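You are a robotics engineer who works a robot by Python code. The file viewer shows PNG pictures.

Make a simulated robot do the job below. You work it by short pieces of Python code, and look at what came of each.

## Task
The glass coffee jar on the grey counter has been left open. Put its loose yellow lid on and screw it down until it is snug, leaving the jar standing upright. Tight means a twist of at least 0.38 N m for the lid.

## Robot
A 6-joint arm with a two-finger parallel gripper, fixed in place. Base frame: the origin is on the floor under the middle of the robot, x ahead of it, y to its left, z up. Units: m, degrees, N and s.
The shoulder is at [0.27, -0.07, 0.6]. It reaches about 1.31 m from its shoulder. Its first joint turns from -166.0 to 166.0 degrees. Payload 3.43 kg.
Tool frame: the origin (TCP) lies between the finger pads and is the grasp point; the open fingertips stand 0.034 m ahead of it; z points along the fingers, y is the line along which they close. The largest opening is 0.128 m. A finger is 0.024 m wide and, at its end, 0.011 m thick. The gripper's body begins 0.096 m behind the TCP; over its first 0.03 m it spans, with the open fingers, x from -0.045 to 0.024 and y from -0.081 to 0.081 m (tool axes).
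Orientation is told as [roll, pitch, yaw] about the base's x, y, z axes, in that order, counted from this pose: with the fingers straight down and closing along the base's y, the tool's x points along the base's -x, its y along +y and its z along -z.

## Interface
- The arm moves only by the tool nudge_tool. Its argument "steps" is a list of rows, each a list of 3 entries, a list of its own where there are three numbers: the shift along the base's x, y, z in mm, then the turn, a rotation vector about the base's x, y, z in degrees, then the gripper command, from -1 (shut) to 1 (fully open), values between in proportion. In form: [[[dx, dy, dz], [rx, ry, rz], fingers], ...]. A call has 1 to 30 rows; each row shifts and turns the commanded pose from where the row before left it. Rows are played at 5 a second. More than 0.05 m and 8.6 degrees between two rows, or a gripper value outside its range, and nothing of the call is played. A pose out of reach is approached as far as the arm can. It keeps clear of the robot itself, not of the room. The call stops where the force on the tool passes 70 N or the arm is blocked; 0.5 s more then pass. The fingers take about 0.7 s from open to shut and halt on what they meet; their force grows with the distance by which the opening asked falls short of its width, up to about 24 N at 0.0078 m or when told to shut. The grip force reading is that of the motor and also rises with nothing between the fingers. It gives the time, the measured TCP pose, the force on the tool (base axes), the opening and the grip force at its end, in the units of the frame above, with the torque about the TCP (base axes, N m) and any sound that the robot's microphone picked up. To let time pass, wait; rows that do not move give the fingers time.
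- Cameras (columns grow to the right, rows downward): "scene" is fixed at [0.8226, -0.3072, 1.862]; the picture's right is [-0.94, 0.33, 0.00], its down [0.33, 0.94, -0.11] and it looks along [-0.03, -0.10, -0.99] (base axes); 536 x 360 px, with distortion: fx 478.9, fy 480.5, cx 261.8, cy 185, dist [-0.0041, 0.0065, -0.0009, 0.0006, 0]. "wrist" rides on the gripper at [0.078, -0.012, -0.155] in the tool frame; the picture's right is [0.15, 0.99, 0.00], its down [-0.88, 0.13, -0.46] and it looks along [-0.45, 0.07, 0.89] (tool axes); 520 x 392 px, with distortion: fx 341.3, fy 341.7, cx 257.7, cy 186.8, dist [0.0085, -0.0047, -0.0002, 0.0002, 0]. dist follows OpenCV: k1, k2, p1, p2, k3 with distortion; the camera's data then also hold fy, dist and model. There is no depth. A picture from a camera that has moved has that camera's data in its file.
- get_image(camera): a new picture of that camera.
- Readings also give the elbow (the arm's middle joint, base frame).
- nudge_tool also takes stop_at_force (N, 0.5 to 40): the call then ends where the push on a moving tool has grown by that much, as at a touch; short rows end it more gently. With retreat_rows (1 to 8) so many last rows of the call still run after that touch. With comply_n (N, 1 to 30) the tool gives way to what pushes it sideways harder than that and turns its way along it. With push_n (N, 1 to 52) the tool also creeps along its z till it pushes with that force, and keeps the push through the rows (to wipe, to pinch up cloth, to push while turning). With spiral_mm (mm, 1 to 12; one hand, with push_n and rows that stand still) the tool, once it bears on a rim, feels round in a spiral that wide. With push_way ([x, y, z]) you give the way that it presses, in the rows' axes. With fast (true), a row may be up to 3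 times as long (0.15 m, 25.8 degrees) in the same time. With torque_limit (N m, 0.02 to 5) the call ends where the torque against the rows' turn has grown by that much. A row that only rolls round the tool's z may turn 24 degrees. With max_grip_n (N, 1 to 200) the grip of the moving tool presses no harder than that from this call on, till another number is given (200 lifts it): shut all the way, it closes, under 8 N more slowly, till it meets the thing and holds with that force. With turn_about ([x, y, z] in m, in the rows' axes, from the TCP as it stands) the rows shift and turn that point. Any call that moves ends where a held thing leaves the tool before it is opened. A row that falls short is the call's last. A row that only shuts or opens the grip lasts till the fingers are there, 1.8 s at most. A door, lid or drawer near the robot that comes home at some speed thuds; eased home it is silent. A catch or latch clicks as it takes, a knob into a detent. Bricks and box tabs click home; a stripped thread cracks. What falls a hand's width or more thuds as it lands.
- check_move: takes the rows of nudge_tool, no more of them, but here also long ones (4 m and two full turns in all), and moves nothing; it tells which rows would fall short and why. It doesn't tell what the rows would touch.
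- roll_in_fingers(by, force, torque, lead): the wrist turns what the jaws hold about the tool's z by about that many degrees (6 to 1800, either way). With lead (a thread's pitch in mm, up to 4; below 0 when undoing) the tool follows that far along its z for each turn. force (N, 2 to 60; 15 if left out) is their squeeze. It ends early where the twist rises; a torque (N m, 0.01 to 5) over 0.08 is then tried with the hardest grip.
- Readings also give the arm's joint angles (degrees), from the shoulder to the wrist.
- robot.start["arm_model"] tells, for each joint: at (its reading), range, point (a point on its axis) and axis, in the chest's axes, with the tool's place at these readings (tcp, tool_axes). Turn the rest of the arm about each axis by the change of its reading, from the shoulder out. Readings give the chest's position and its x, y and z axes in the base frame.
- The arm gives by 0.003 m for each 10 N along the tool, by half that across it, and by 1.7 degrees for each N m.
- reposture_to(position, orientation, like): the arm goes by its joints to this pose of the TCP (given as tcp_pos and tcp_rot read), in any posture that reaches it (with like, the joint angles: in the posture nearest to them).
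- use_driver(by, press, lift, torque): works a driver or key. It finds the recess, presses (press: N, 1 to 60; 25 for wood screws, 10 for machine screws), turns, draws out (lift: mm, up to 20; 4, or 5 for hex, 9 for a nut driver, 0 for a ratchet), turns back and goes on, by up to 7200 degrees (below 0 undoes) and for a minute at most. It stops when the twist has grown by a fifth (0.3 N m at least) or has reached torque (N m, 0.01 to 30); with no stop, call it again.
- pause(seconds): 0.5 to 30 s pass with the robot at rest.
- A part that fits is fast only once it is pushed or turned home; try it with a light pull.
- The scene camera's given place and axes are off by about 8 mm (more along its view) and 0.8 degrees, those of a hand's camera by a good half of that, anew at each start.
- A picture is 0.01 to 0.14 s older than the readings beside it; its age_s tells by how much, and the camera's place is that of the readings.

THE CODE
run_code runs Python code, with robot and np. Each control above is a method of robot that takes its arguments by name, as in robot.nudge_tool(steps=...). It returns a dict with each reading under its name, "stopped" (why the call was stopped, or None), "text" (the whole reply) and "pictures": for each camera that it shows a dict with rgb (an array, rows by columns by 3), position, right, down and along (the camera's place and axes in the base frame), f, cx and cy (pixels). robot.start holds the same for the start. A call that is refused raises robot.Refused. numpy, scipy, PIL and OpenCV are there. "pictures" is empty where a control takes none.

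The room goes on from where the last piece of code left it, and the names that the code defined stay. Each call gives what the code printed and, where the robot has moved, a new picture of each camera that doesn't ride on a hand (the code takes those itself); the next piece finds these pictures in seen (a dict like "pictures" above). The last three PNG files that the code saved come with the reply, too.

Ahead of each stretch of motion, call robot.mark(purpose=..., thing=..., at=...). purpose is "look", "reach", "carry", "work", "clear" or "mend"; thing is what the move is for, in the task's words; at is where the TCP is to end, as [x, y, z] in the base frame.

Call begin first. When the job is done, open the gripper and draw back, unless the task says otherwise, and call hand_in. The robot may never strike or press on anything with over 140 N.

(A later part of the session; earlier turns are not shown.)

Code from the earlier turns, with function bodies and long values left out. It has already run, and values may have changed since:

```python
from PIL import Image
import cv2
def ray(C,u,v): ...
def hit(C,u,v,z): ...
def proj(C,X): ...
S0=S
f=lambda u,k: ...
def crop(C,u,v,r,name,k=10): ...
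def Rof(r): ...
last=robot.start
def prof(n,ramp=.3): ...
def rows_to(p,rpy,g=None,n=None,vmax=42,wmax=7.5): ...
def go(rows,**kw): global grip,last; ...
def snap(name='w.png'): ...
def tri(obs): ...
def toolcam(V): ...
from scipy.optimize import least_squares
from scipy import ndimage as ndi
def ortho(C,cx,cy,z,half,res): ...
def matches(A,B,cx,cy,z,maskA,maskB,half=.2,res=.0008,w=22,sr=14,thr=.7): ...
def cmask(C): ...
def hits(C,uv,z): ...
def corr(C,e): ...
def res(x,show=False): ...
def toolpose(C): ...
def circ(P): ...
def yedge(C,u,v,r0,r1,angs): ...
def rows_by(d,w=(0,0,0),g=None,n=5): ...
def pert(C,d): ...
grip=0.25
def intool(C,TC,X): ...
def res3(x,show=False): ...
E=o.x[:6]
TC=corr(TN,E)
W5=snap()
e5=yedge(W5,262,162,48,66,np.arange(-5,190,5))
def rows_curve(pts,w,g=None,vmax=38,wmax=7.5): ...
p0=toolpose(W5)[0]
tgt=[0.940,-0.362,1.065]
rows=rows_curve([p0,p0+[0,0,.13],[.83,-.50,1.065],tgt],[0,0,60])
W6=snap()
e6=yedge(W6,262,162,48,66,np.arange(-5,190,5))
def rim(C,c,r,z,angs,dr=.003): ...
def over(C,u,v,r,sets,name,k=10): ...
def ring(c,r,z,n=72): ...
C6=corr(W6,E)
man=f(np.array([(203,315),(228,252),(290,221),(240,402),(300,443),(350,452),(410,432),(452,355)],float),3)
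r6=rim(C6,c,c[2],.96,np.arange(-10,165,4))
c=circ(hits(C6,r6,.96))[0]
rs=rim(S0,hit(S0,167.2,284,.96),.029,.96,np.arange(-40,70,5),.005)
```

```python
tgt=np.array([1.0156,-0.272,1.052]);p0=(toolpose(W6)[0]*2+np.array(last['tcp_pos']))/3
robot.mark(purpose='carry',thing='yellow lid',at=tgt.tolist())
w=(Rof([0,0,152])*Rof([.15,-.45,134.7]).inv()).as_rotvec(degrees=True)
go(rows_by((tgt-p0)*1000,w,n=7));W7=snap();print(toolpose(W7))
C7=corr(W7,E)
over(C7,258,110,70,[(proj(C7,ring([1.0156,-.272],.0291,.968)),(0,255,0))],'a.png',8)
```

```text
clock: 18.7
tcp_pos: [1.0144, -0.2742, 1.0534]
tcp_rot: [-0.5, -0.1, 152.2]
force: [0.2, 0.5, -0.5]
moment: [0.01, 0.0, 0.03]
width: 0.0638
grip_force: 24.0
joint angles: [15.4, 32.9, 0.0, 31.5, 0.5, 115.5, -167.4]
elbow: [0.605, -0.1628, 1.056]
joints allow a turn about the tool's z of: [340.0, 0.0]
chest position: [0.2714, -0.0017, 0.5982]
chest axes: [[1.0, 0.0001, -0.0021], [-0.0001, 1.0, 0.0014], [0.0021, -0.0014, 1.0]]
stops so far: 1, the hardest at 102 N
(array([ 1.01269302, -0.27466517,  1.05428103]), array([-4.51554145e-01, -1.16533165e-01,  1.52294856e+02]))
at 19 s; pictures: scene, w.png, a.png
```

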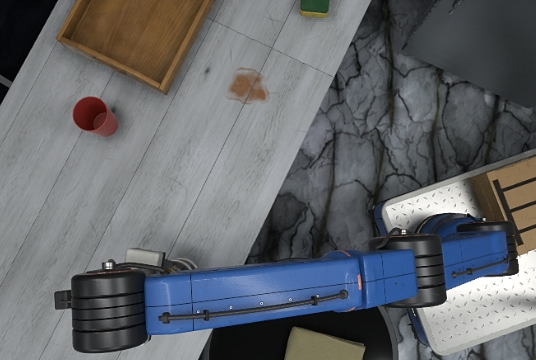

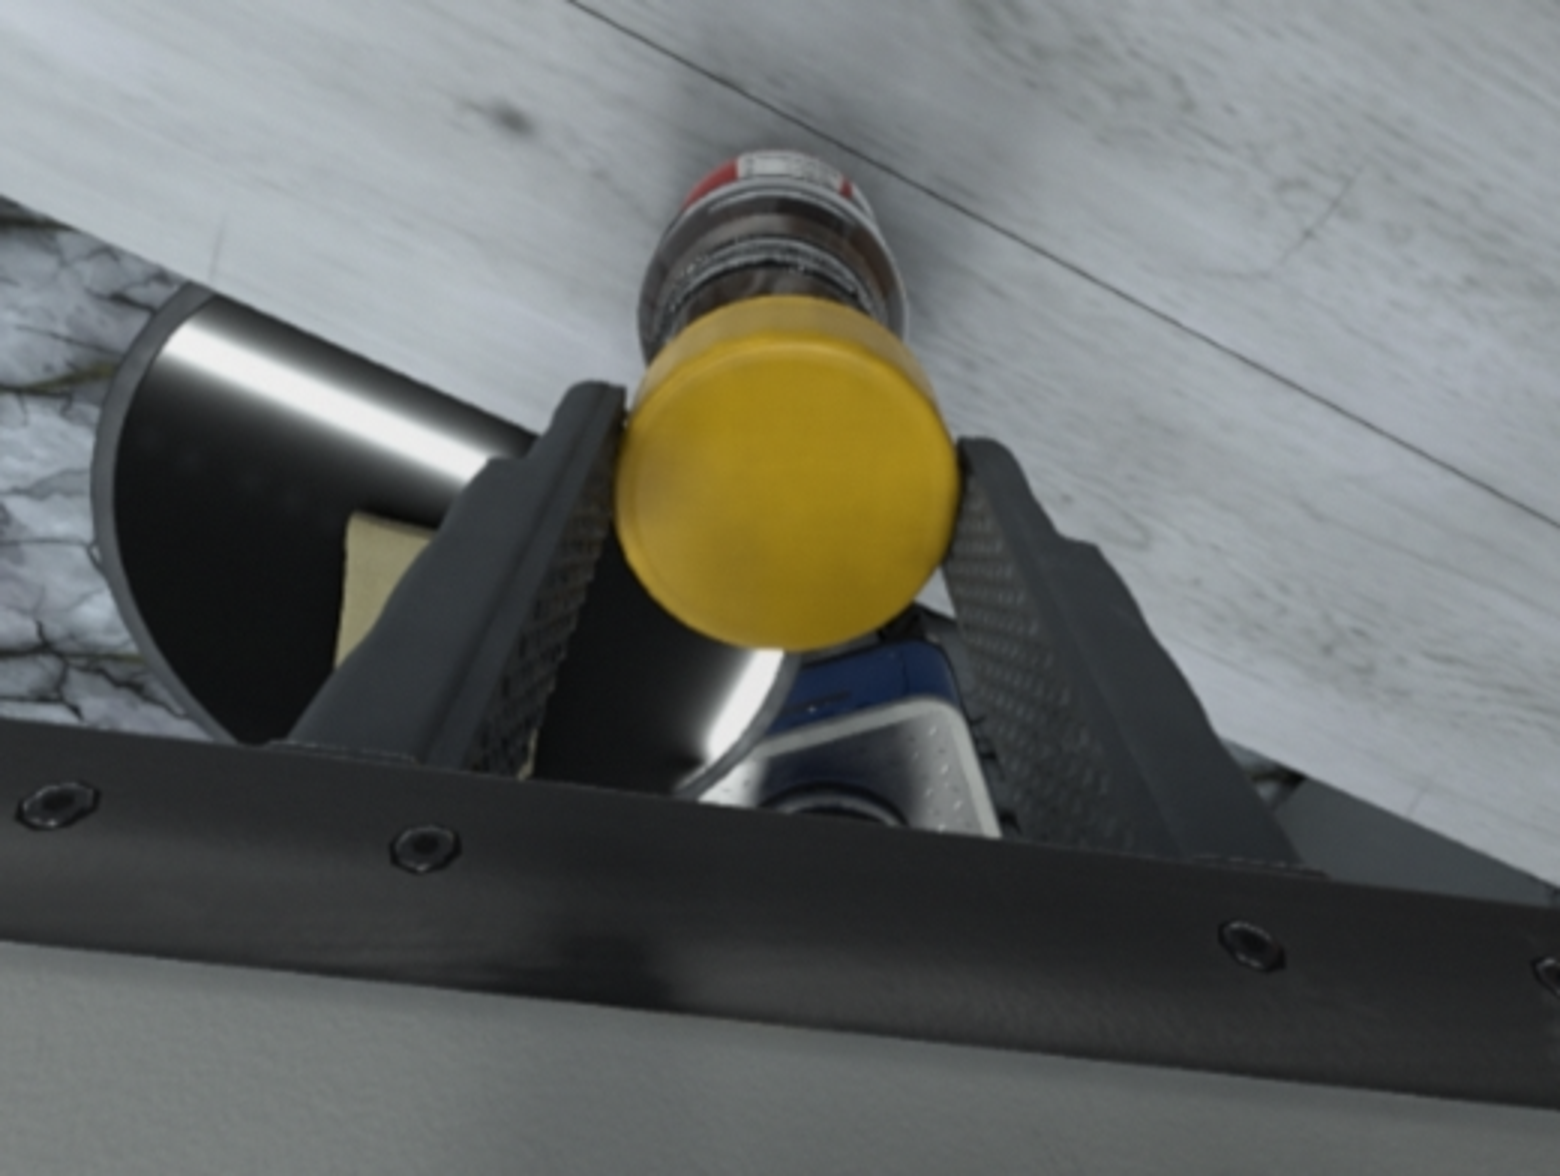

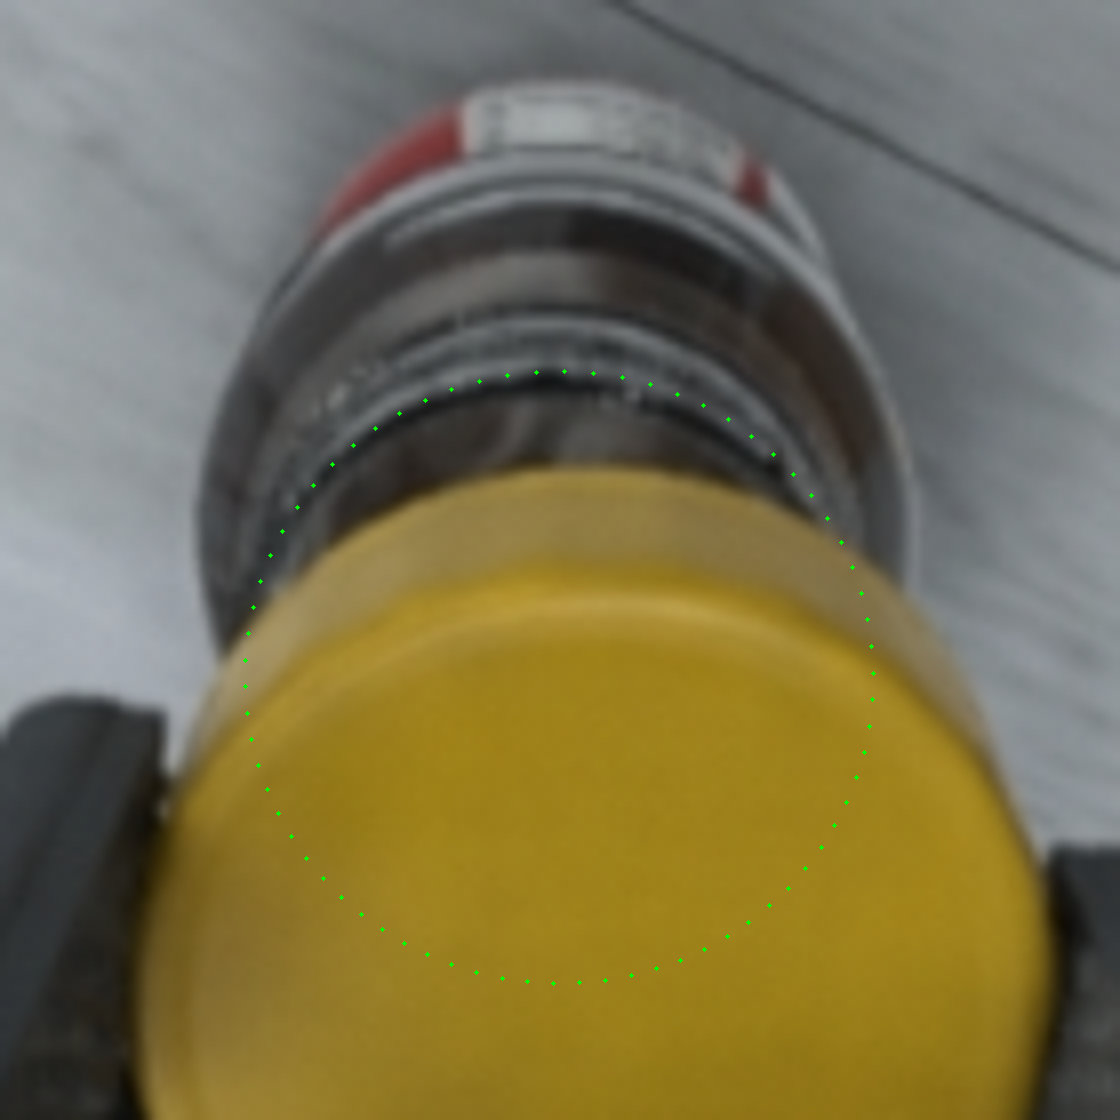

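```python
def polymask(C,poly,holes):
    m=np.zeros(C['rgb'].shape[:2],np.uint8);cv2.fillPoly(m,[(np.array(poly)/3).astype(np.int32)],1)
    for h in holes:cv2.fillPoly(m,[(np.array(h)/3).astype(np.int32)],0)
    return m
m6=polymask(W6,[(0,0),(1560,0),(1560,620),(0,415)],[[(190,200),(440,110),(600,130),(620,280),(950,280),(1150,600),(190,480)]])
m7=polymask(W7,[(0,0),(1560,0),(1560,870),(0,185)],[[(620,140),(920,140),(1250,740),(520,430)]])
M67=matches(C6,C7,1.0,-.33,.801,m6,m7,half=.35,res=.0011);print(len(M67))
def r67(x): return np.r_[(proj(pert(C7,x[:6]),hits(C6,M67[:,:2],x[6]))-M67[:,2:]).ravel()/.3,x[:3]/.0012,x[3:6]/.002,(x[6]-.801)/.001]
o=least_squares(r67,np.r_[np.zeros(6),.801],loss='soft_l1',x_scale=.001);print(np.round(o.x,4),np.median(abs(o.fun))*.3)
D7=pert(C7,o.x[:6])
ims=[]
for z in(.964,.967,.970):
    c=circ(hits(C6,r6,z))[0];print(z,c,intool(D7,TC,np.r_[c[:2],z]))
    im,_=ortho(D7,c[0],c[1],z,.04,.00015);im=im.copy()
    for p in ring([0,0],c[2]/.00015,0):cv2.circle(im,(int(266+p[0]),int(266+p[1])),1,(0,255,0),-1)
    im2,_=ortho(C6,c[0],c[1],z,.04,.00015);im2=im2.copy()
    for p in ring([0,0],c[2]/.00015,0):cv2.circle(im2,(int(266+p[0]),int(266+p[1])),1,(0,255,0),-1)
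    ims.append(np.vstack([im,im2]))
Image.fromarray(np.hstack(ims)).save('a.png')
# jar axis from the body's silhouette tangents
def azi(C,u,v): d=ray(C,u,v);return np.arctan2(d[1],d[0])
sil7=np.array([(197,520),(215,410),(255,325),(205,600),(921,520),(905,420),(860,325),(915,590)])/8+[188,40]-.5
for z in(.91,.92,.93):
    c,sd=circ(hits(D7,sil7,z));print('shoulder',c,sd,intool(D7,TC,np.r_[c[:2],.967]))
```

```text
51
[ 1.100e-03  2.000e-04 -1.400e-03  4.200e-03  6.000e-04 -1.000e-04
  8.012e-01] 0.08791574706592087
0.964 [ 1.01577919 -0.26973225  0.02955814] [ 0.00032268 -0.00353766  0.08899987]
0.967 [ 1.01565427 -0.27132288  0.02921501] [ 0.00093844 -0.00210548  0.08598089]
0.97 [ 1.01552936 -0.27291352  0.02887189] [ 0.0015542 -0.0006733  0.0829619]
shoulder [ 1.01622788 -0.26961559  0.04021858] 2.85350088741407e-05 [ 0.00065228 -0.00388351  0.08600229]
shoulder [ 1.01858127 -0.27059011  0.0388886 ] 2.7591350341699188e-05 [ 0.0031888  -0.00411528  0.08599355]
shoulder [ 1.02093467 -0.27156464  0.03755862] 2.6647698598656822e-05 [ 0.00572532 -0.00434705  0.08598481]
at 19 s; pictures: a.png
```

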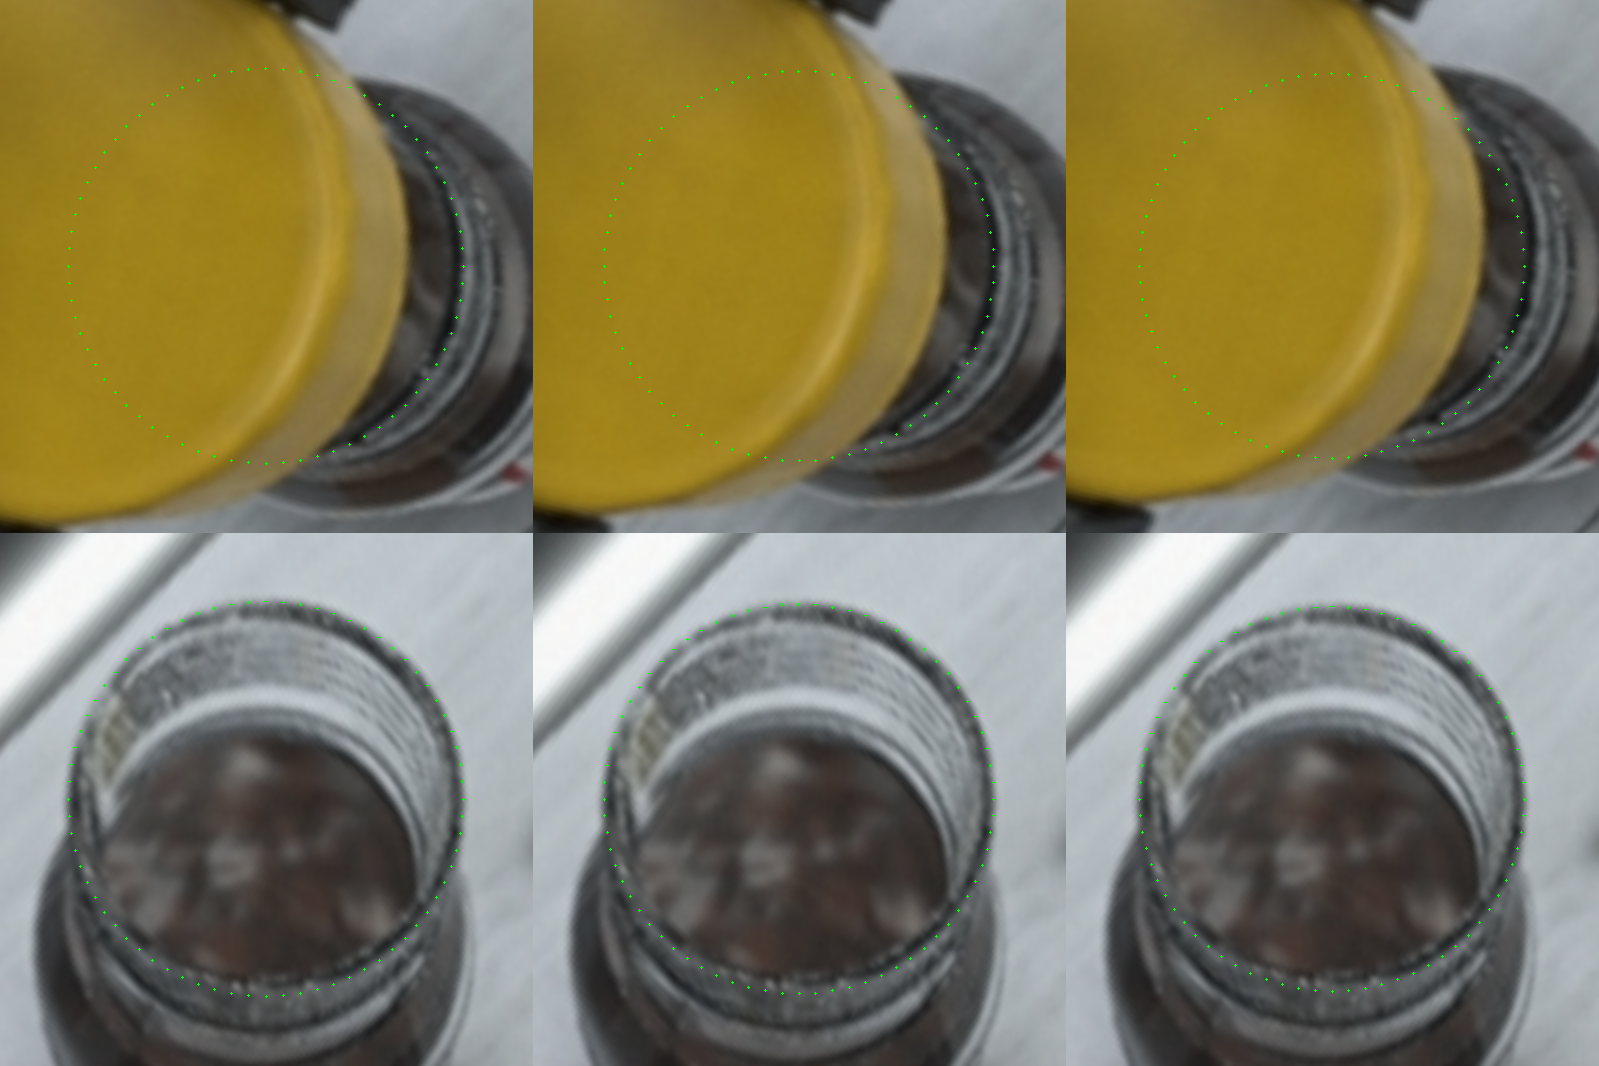

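```python
J=np.array([1.0158,-.2696,.9635])
robot.mark(purpose='carry',thing='yellow lid',at=[1.0158,-.2696,1.009])
go([[[.9,1.6,-6],[.15,.05,0],-1],[[1.0,1.9,-11],[.15,.05,0],-1],[[.2,.4,-11],[0,0,0],-1],[[0,0,-11],[0,0,0],-1],[[0,0,-5],[0,0,0],-1]],stop_at_force=3)
W8=snap();print(toolpose(W8))
def reg(W,ref=None,mref=None,m=None):
    C=corr(W,E);M=matches(D7 if ref is None else ref,C,1.02,-.3,.8012,m7 if mref is None else mref,m7 if m is None else m,half=.33,res=.001)
    r=lambda x:np.r_[(proj(pert(C,x),hits(D7 if ref is None else ref,M[:,:2],.8012))-M[:,2:]).ravel()/.3,x[:3]/.002,x[3:]/.005]
    o=least_squares(r,np.zeros(6),loss='soft_l1',x_scale=.001);print(len(M),np.round(o.x,4),np.median(abs(o.fun))*.3)
    return pert(C,o.x)
D8=reg(W8);print(intool(D8,TC,J),intool(D8,TC,J-[0,0,.1]))
over(W8,258,110,70,[(proj(D8,ring(J,.0404,.9085)),(0,255,0))],'a.png',8)
```

```text
clock: 20.9
tcp_pos: [1.0159, -0.2691, 1.0082]
tcp_rot: [-0.4, -0.1, 152.1]
force: [0.3, 0.0, -0.7]
moment: [0.04, -0.02, 0.01]
width: 0.0638
grip_force: 24.3
joint angles: [15.1, 28.9, 0.0, 44.4, 0.4, 106.6, -167.1]
elbow: [0.5729, -0.1515, 1.079]
joints allow a turn about the tool's z of: [340.0, 0.0]
chest position: [0.2714, -0.0017, 0.5983]
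chest axes: [[1.0, 0.0, -0.002], [0.0, 1.0, 0.0013], [0.002, -0.0013, 1.0]]
stops so far: 1, the hardest at 102 N
(array([ 1.01531793, -0.26941396,  1.00866763]), array([ -0.38245421,  -0.17481563, 152.18032976]))
91 [-0.0003  0.0012 -0.0002  0.0022 -0.0013  0.0008] 0.05442839944164035
[0.00140313 0.00165475 0.04493912] [0.00169427 0.00257858 0.14493274]
at 21 s; pictures: scene, w.png, a.png
```

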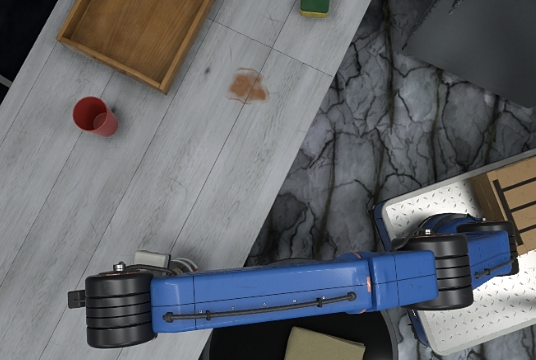

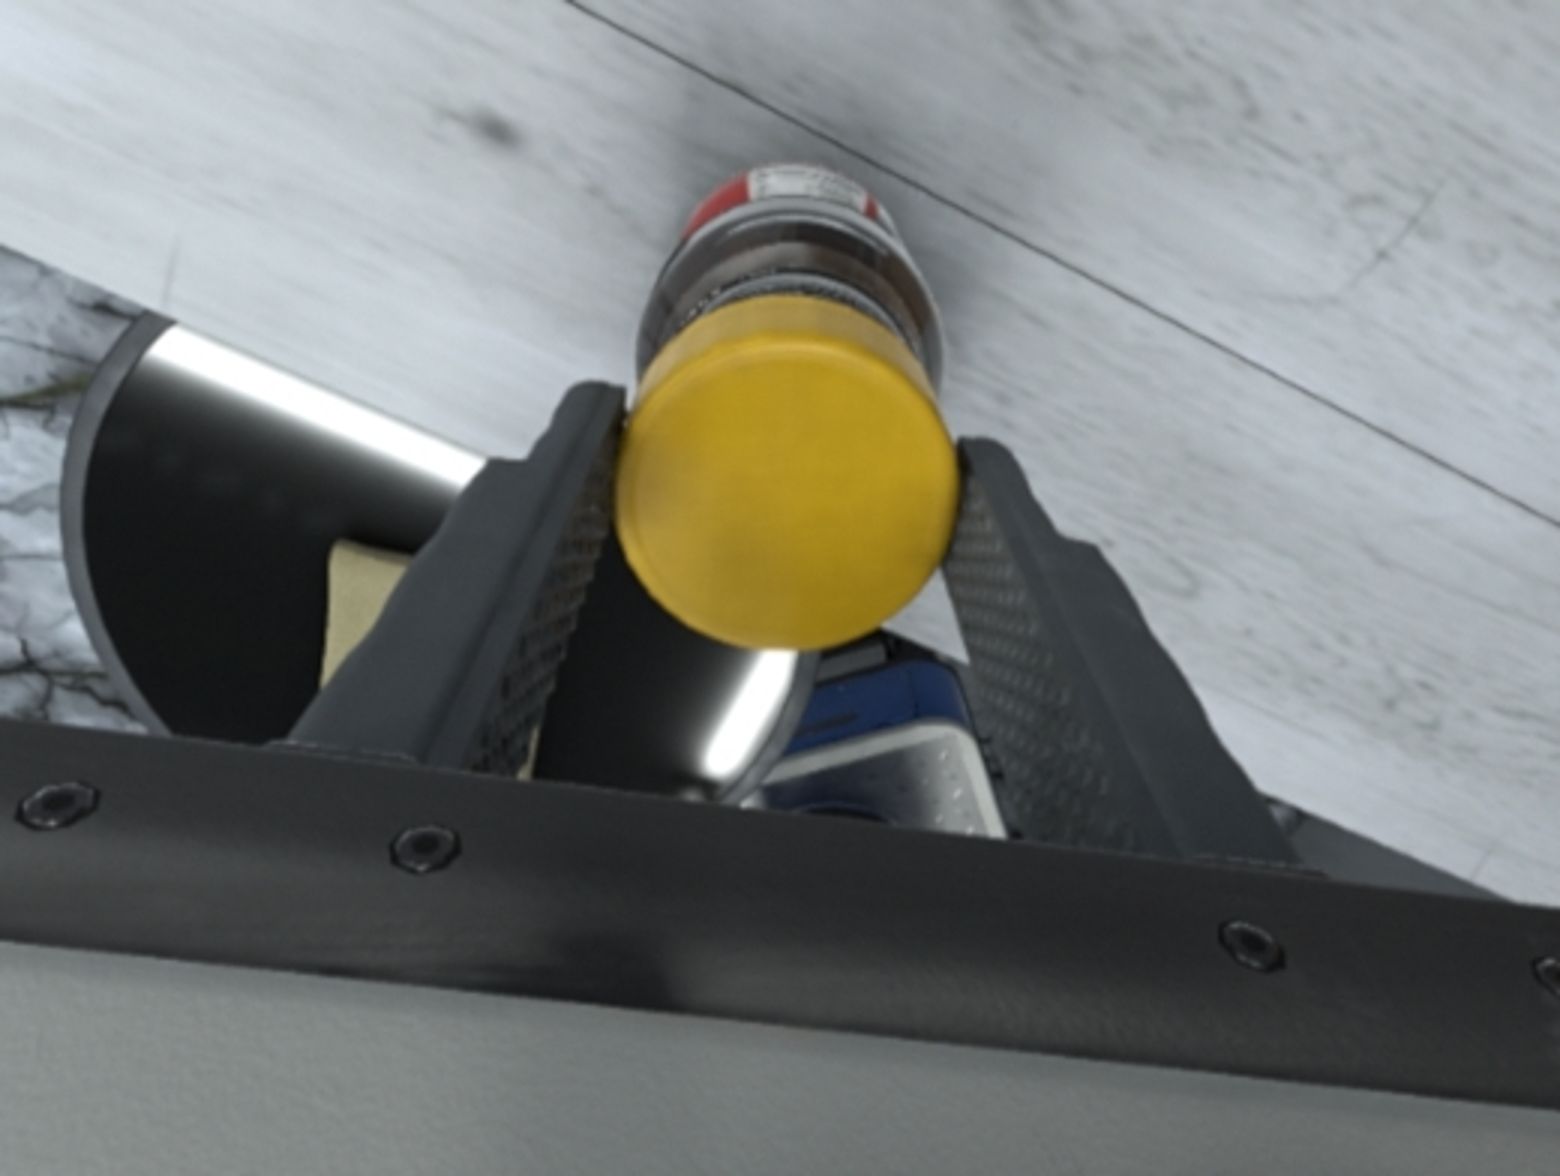

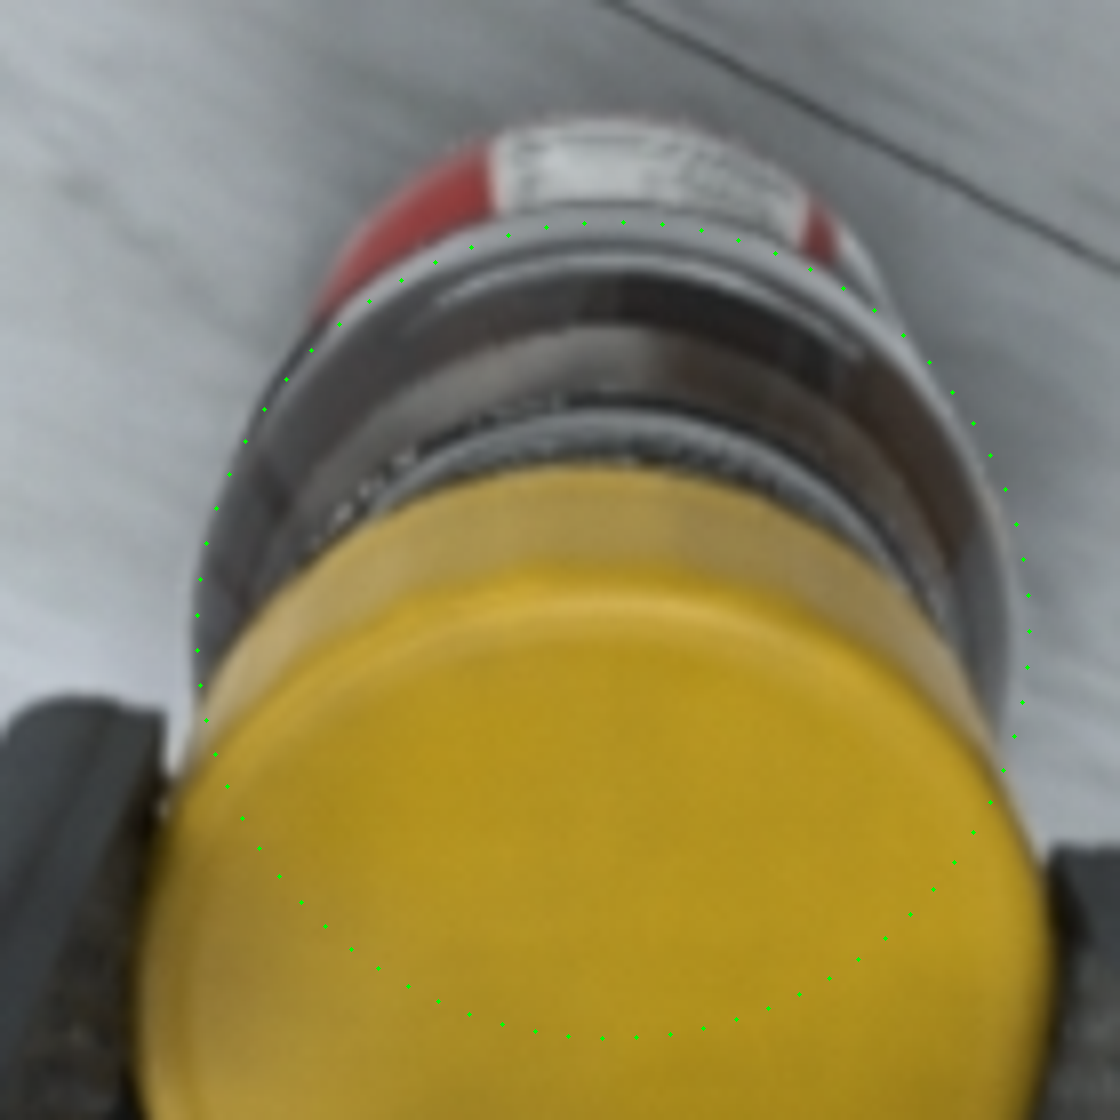

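```python
robot.mark(purpose='carry',thing='yellow lid',at=[1.0158,-.2705,1.005])
go([[[.35,-1.0,-1.5],[.1,.08,0],-1],[[.35,-1.0,-1.8],[.1,.08,0],-1]],stop_at_force=3)
W9=snap();print(toolpose(W9))
D9=reg(W9);print(intool(D9,TC,J),intool(D9,TC,J-[0,0,.1]))
over(W9,258,110,70,[(proj(D9,ring(J,.0404,.9085)),(0,255,0))],'w.png',8)
```

```text
clock: 21.6
tcp_pos: [1.0177, -0.272, 1.0059]
tcp_rot: [-0.5, -0.1, 152.2]
force: [-0.6, 0.0, -0.7]
moment: [0.0, -0.01, -0.03]
width: 0.0638
grip_force: 24.1
joint angles: [15.2, 28.9, 0.0, 44.8, 0.5, 106.2, -167.3]
elbow: [0.5772, -0.1518, 1.0779]
joints allow a turn about the tool's z of: [340.0, 0.0]
chest position: [0.2714, -0.0017, 0.5982]
chest axes: [[1.0, 0.0, -0.0021], [0.0, 1.0, 0.0014], [0.0021, -0.0014, 1.0]]
stops so far: 1, the hardest at 102 N
(array([ 1.01702739, -0.27174375,  1.00528087]), array([-4.70686222e-01, -1.23946061e-01,  1.52238858e+02]))
96 [-0.0006  0.0002 -0.0001  0.0033 -0.0006 -0.0002] 0.04483290345915236
[-0.00113153 -0.00045158  0.0416876 ] [-0.00080991  0.00069505  0.14167864]
at 22 s; pictures: scene, w.png
```

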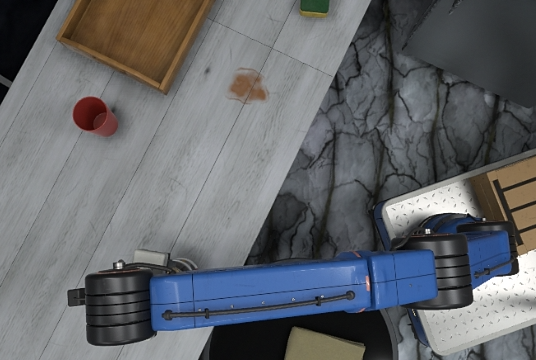

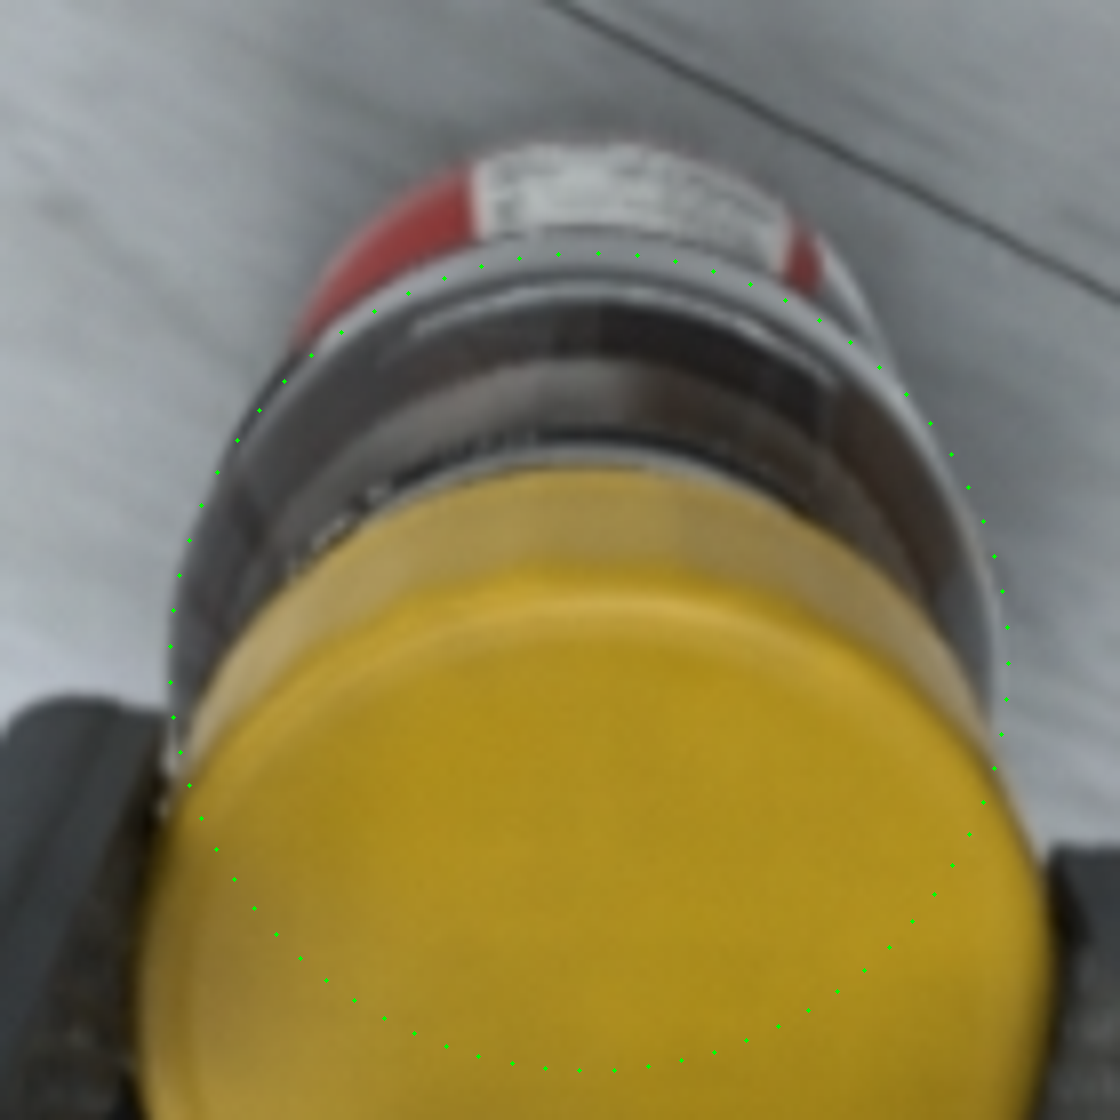

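```python
robot.mark(purpose='carry',thing='yellow lid',at=[1.0162,-.2705,.988])
go([[[-.4,.55,-1.2],[0,0,0],-1]]+[[[0,0,-1.3],[0,0,0],-1]]*18,stop_at_force=3)
def look():
    W=snap();print(toolpose(W))
    e=yedge(W,262,162,48,68,np.arange(-5,190,5));print('lid in hand',circ(hits(TC,e,.0145)));return W
W10=look()
D10=reg(W10);print(intool(D10,TC,J))
over(W10,258,110,70,[(proj(D10,ring(J,.0404,.9085)),(0,255,0))],'w.png',8)
```

```text
clock: 26.1
tcp_pos: [1.0175, -0.2713, 0.9824]
tcp_rot: [-0.4, -0.2, 152.1]
force: [0.8, 0.2, 1.4]
moment: [-0.05, 0.04, -0.01]
width: 0.0638
grip_force: 24.0
joint angles: [15.2, 27.7, 0.0, 49.6, 0.4, 102.7, -167.2]
elbow: [0.5661, -0.1473, 1.0862]
joints allow a turn about the tool's z of: [340.0, 0.0]
chest position: [0.2714, -0.0017, 0.5983]
chest axes: [[1.0, 0.0, -0.002], [0.0, 1.0, 0.0013], [0.002, -0.0013, 1.0]]
stops so far: 1, the hardest at 102 N
stopped in row 19: the force on the tool changed by as much as was asked; the commanded pose now lies on the row's line, as far along as the tool got
(array([ 1.01657511, -0.2700355 ,  0.98298126]), array([-3.89910491e-01, -1.07723356e-01,  1.52228081e+02]))
lid in hand (array([-3.96635396e-05, -4.92317987e-04,  3.18225613e-02]), np.float64(0.0002303279522396555))
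71 [-0.0002  0.0005 -0.0002  0.0007  0.0002 -0.    ] 0.058795722543941054
[-0.0003272   0.0005455   0.01925118]
at 26 s; pictures: scene, w.png
```

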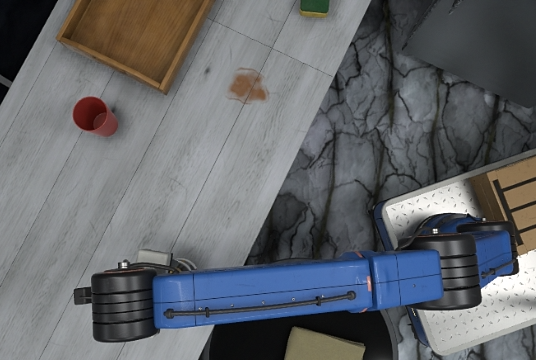

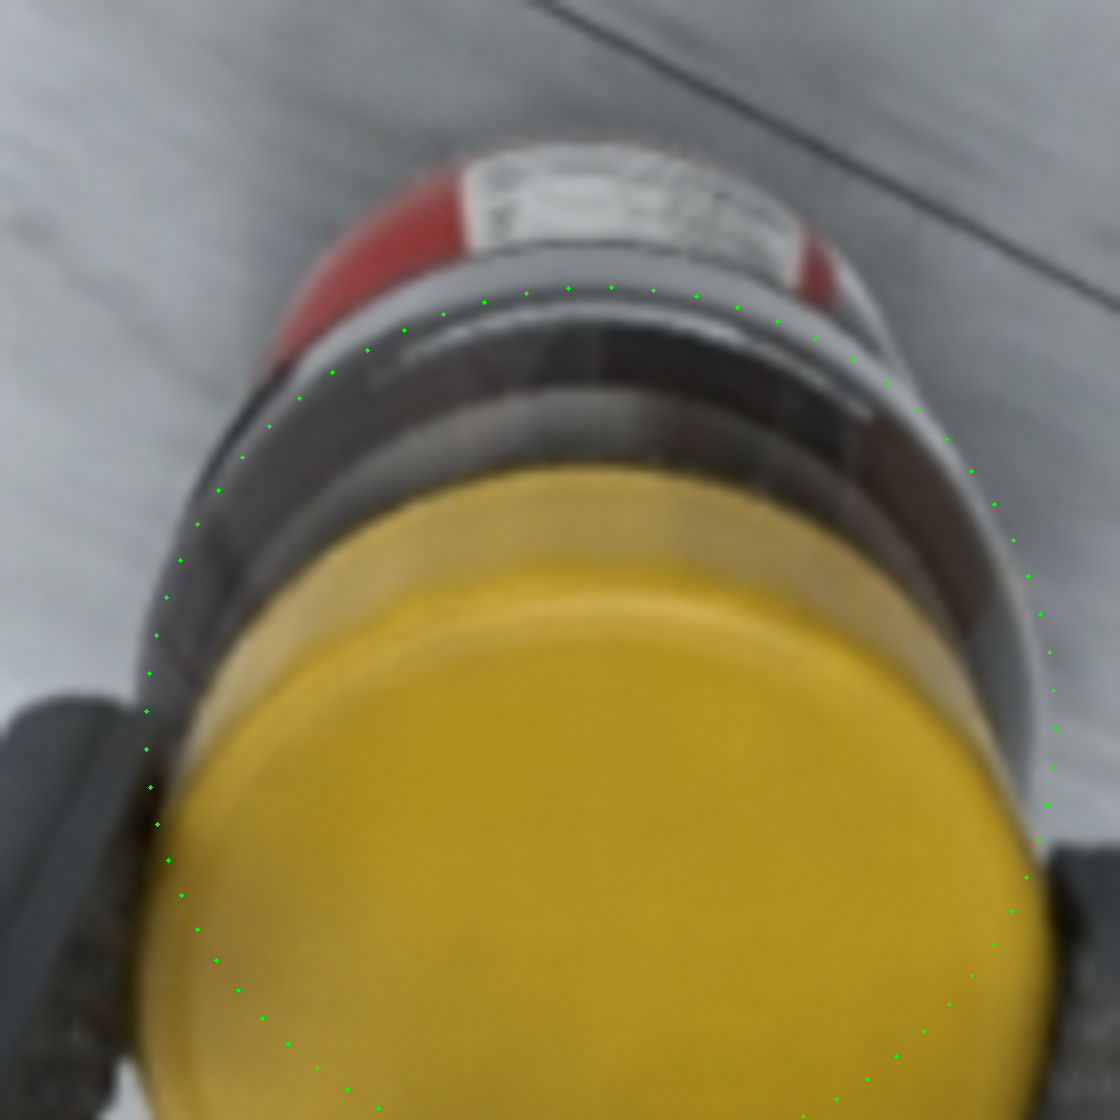

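```python
robot.mark(purpose='work',thing='yellow lid',at=[1.0165,-.2702,.981])
go([[[0,0,0],[0,0,-a],-1] for a in [4,9,14]+[16]*7+[11]],push_n=14,torque_limit=.25)
W11=look()
def unwrap(C,name=None,r=.0395):
    a=np.radians(np.arange(-180,180,.3));z=np.arange(.93,.80,-.0008);A,Z=np.meshgrid(a,z)
    X=np.c_[J[0]+r*np.cos(A).ravel(),J[1]+r*np.sin(A).ravel(),Z.ravel()]
    uv=proj(C,X).reshape(*A.shape,2).astype(np.float32);im=cv2.remap(C['rgb'],uv[...,0],uv[...,1],cv2.INTER_CUBIC)
    vis=(C['position'][0]-J[0])*np.cos(A)+(C['position'][1]-J[1])*np.sin(A)>r
    im[~vis]=0;return im
SC=dict(S0);SC['position']=S0['position']+np.r_[J[:2]-circ(hits(S0,rs,J[2]))[0][:2],0]
Image.fromarray(np.vstack([unwrap(SC),unwrap(C6),unwrap(D10),unwrap(corr(W11,E))])).save('a.png')
```

```text
clock: 28.7
tcp_pos: [1.0162, -0.272, 0.9805]
tcp_rot: [-0.2, -0.4, 2.6]
force: [0.7, -2.5, 11.7]
moment: [0.08, 0.03, 0.1]
width: 0.0638
grip_force: 23.4
joint angles: [15.1, 27.1, 0.0, 50.8, -0.1, 101.5, -17.7]
elbow: [0.5605, -0.1477, 1.0888]
joints allow a turn about the tool's z of: [190.0, -150.0]
chest position: [0.2711, -0.0017, 0.5984]
chest axes: [[1.0, 0.0, -0.0015], [0.0, 1.0, 0.0013], [0.0015, -0.0013, 1.0]]
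stops so far: 1, the hardest at 102 N
(array([ 1.01616112, -0.27130635,  0.98141768]), array([-0.18006045, -0.47329817,  2.67095644]))
lid in hand (array([ 0.00010281, -0.00022005,  0.0317103 ]), np.float64(0.00014480529977899253))
at 29 s; pictures: scene, w.png, a.png
```

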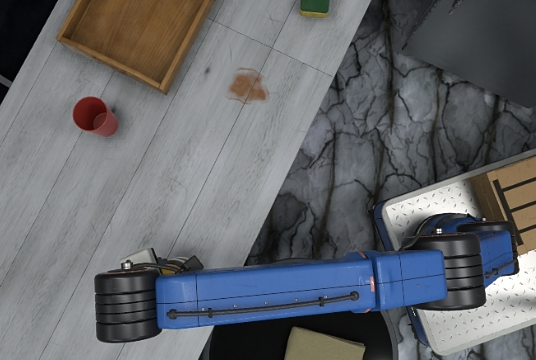

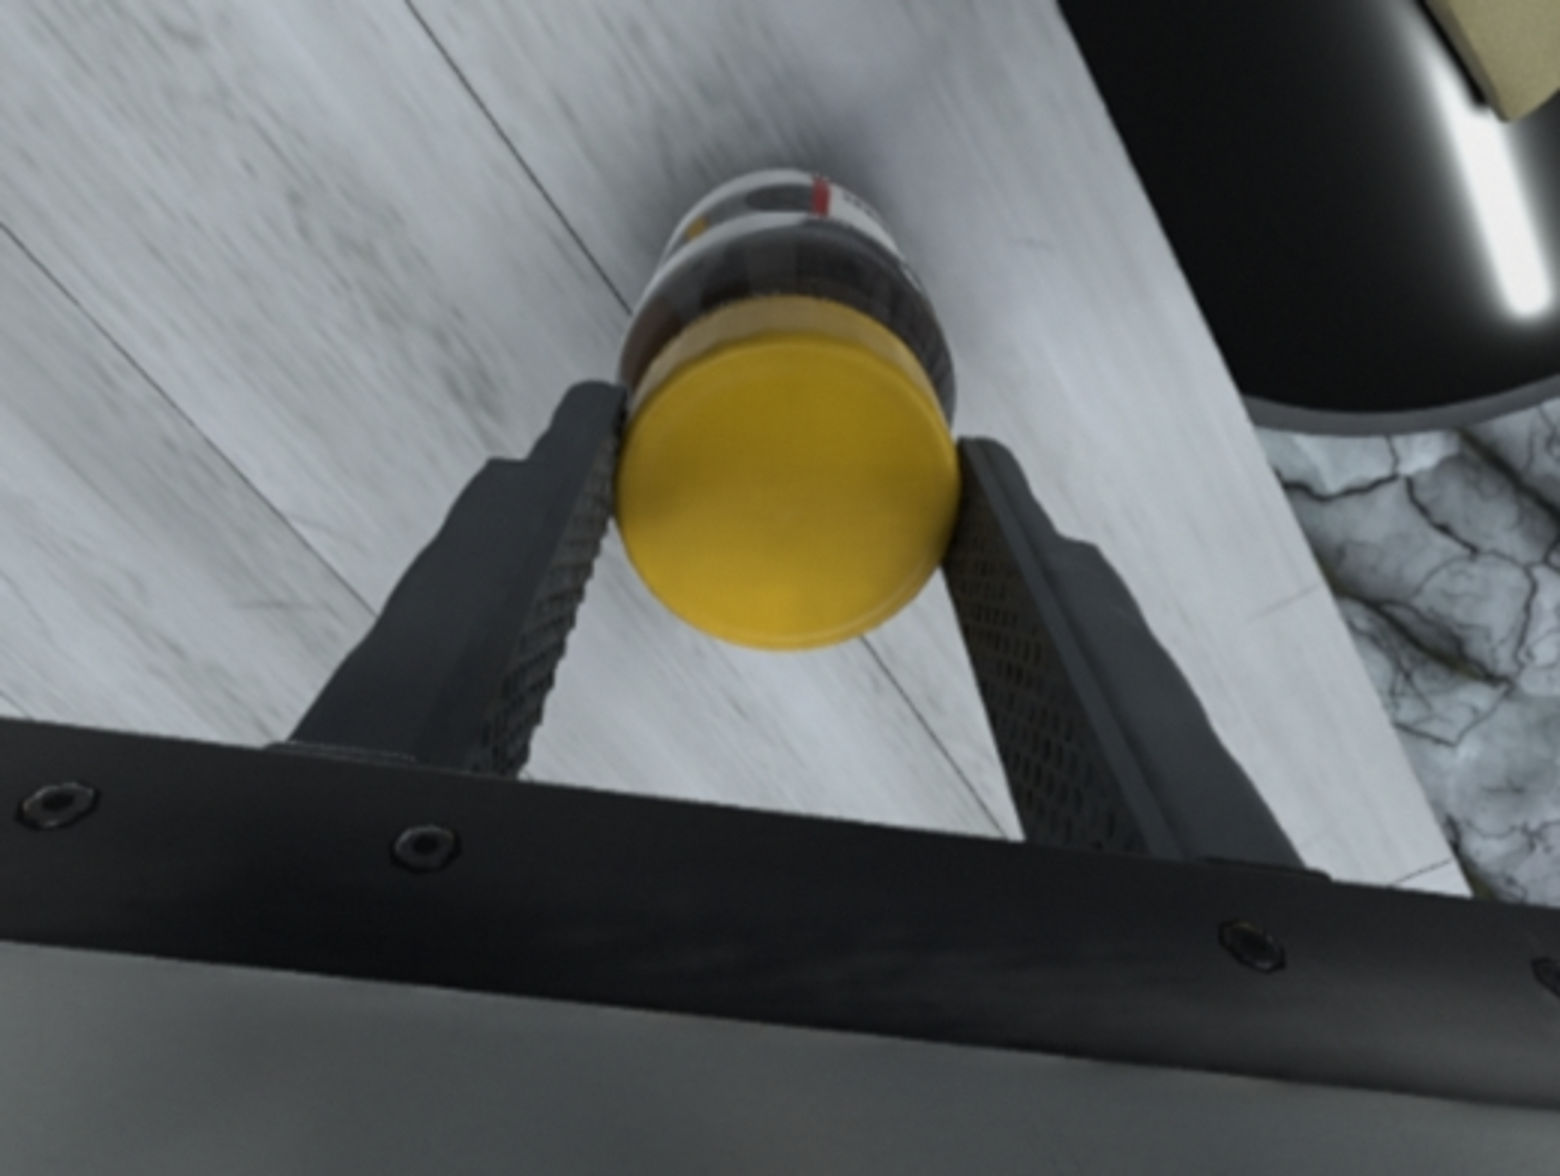

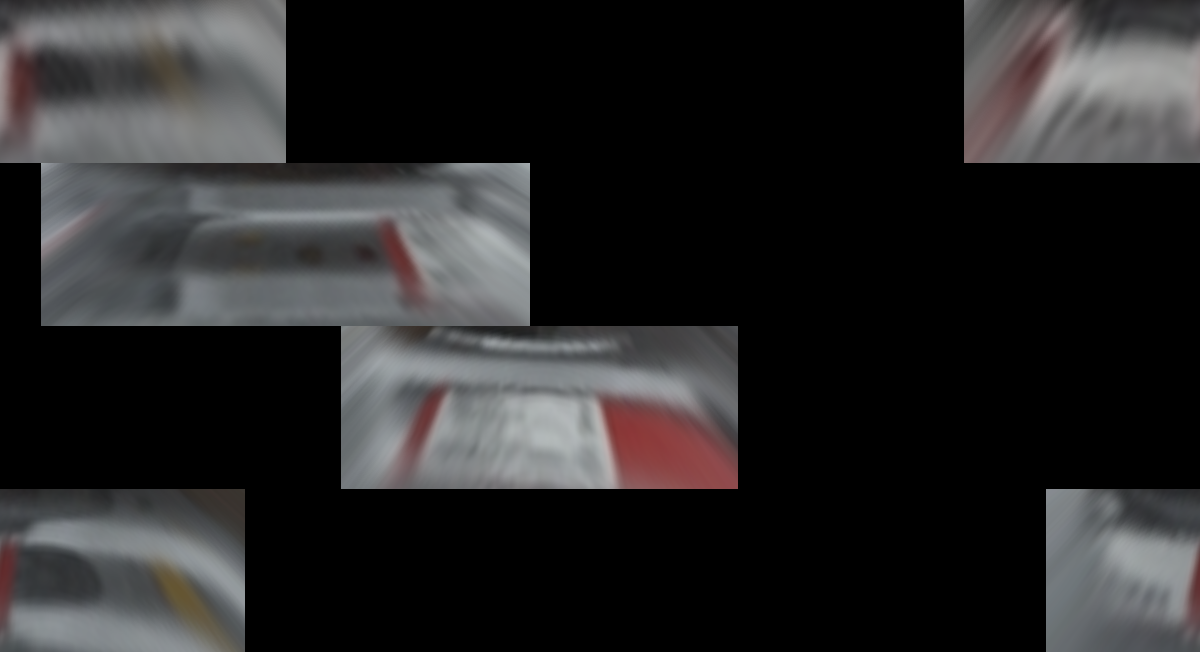

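```python
robot.mark(purpose='work',thing='yellow lid',at=[1.0163,-.2708,.9795])
rows=[[[0,0,0],[0,0,-a],-1] for a in [5]+[10]*9+[8]+[6]*13+[4]]
print(robot.check_move(steps=rows)['text'])
go(rows,push_n=26,torque_limit=.3)
W12=look()
Image.fromarray(np.vstack([unwrap(SC),unwrap(D10),unwrap(corr(W11,E)),unwrap(corr(W12,E))])).save('a.png')
```

```text
every row is in reach
clock: 36.5
tcp_pos: [1.0155, -0.2724, 0.9804]
tcp_rot: [-0.3, 0.0, 178.2]
force: [1.3, -1.4, 25.1]
moment: [-0.08, -0.1, 0.25]
width: 0.0639
grip_force: 23.6
joint angles: [15.1, 27.4, 0.0, 50.6, 0.1, 102.0, 166.8]
elbow: [0.5614, -0.1499, 1.089]
joints allow a turn about the tool's z of: [0.0, -340.0]
chest position: [0.2709, -0.0014, 0.5986]
chest axes: [[1.0, 0.0, -0.001], [0.0, 1.0, 0.0009], [0.001, -0.0009, 1.0]]
stops so far: 1, the hardest at 102 N
(array([ 1.01533968, -0.27053069,  0.9798959 ]), array([-1.66101189e-01, -1.98498753e-02,  1.78233175e+02]))
lid in hand (array([ 0.00026615, -0.00033635,  0.03177699]), np.float64(0.00014577368346507487))
at 36 s; pictures: scene, w.png, a.png
```

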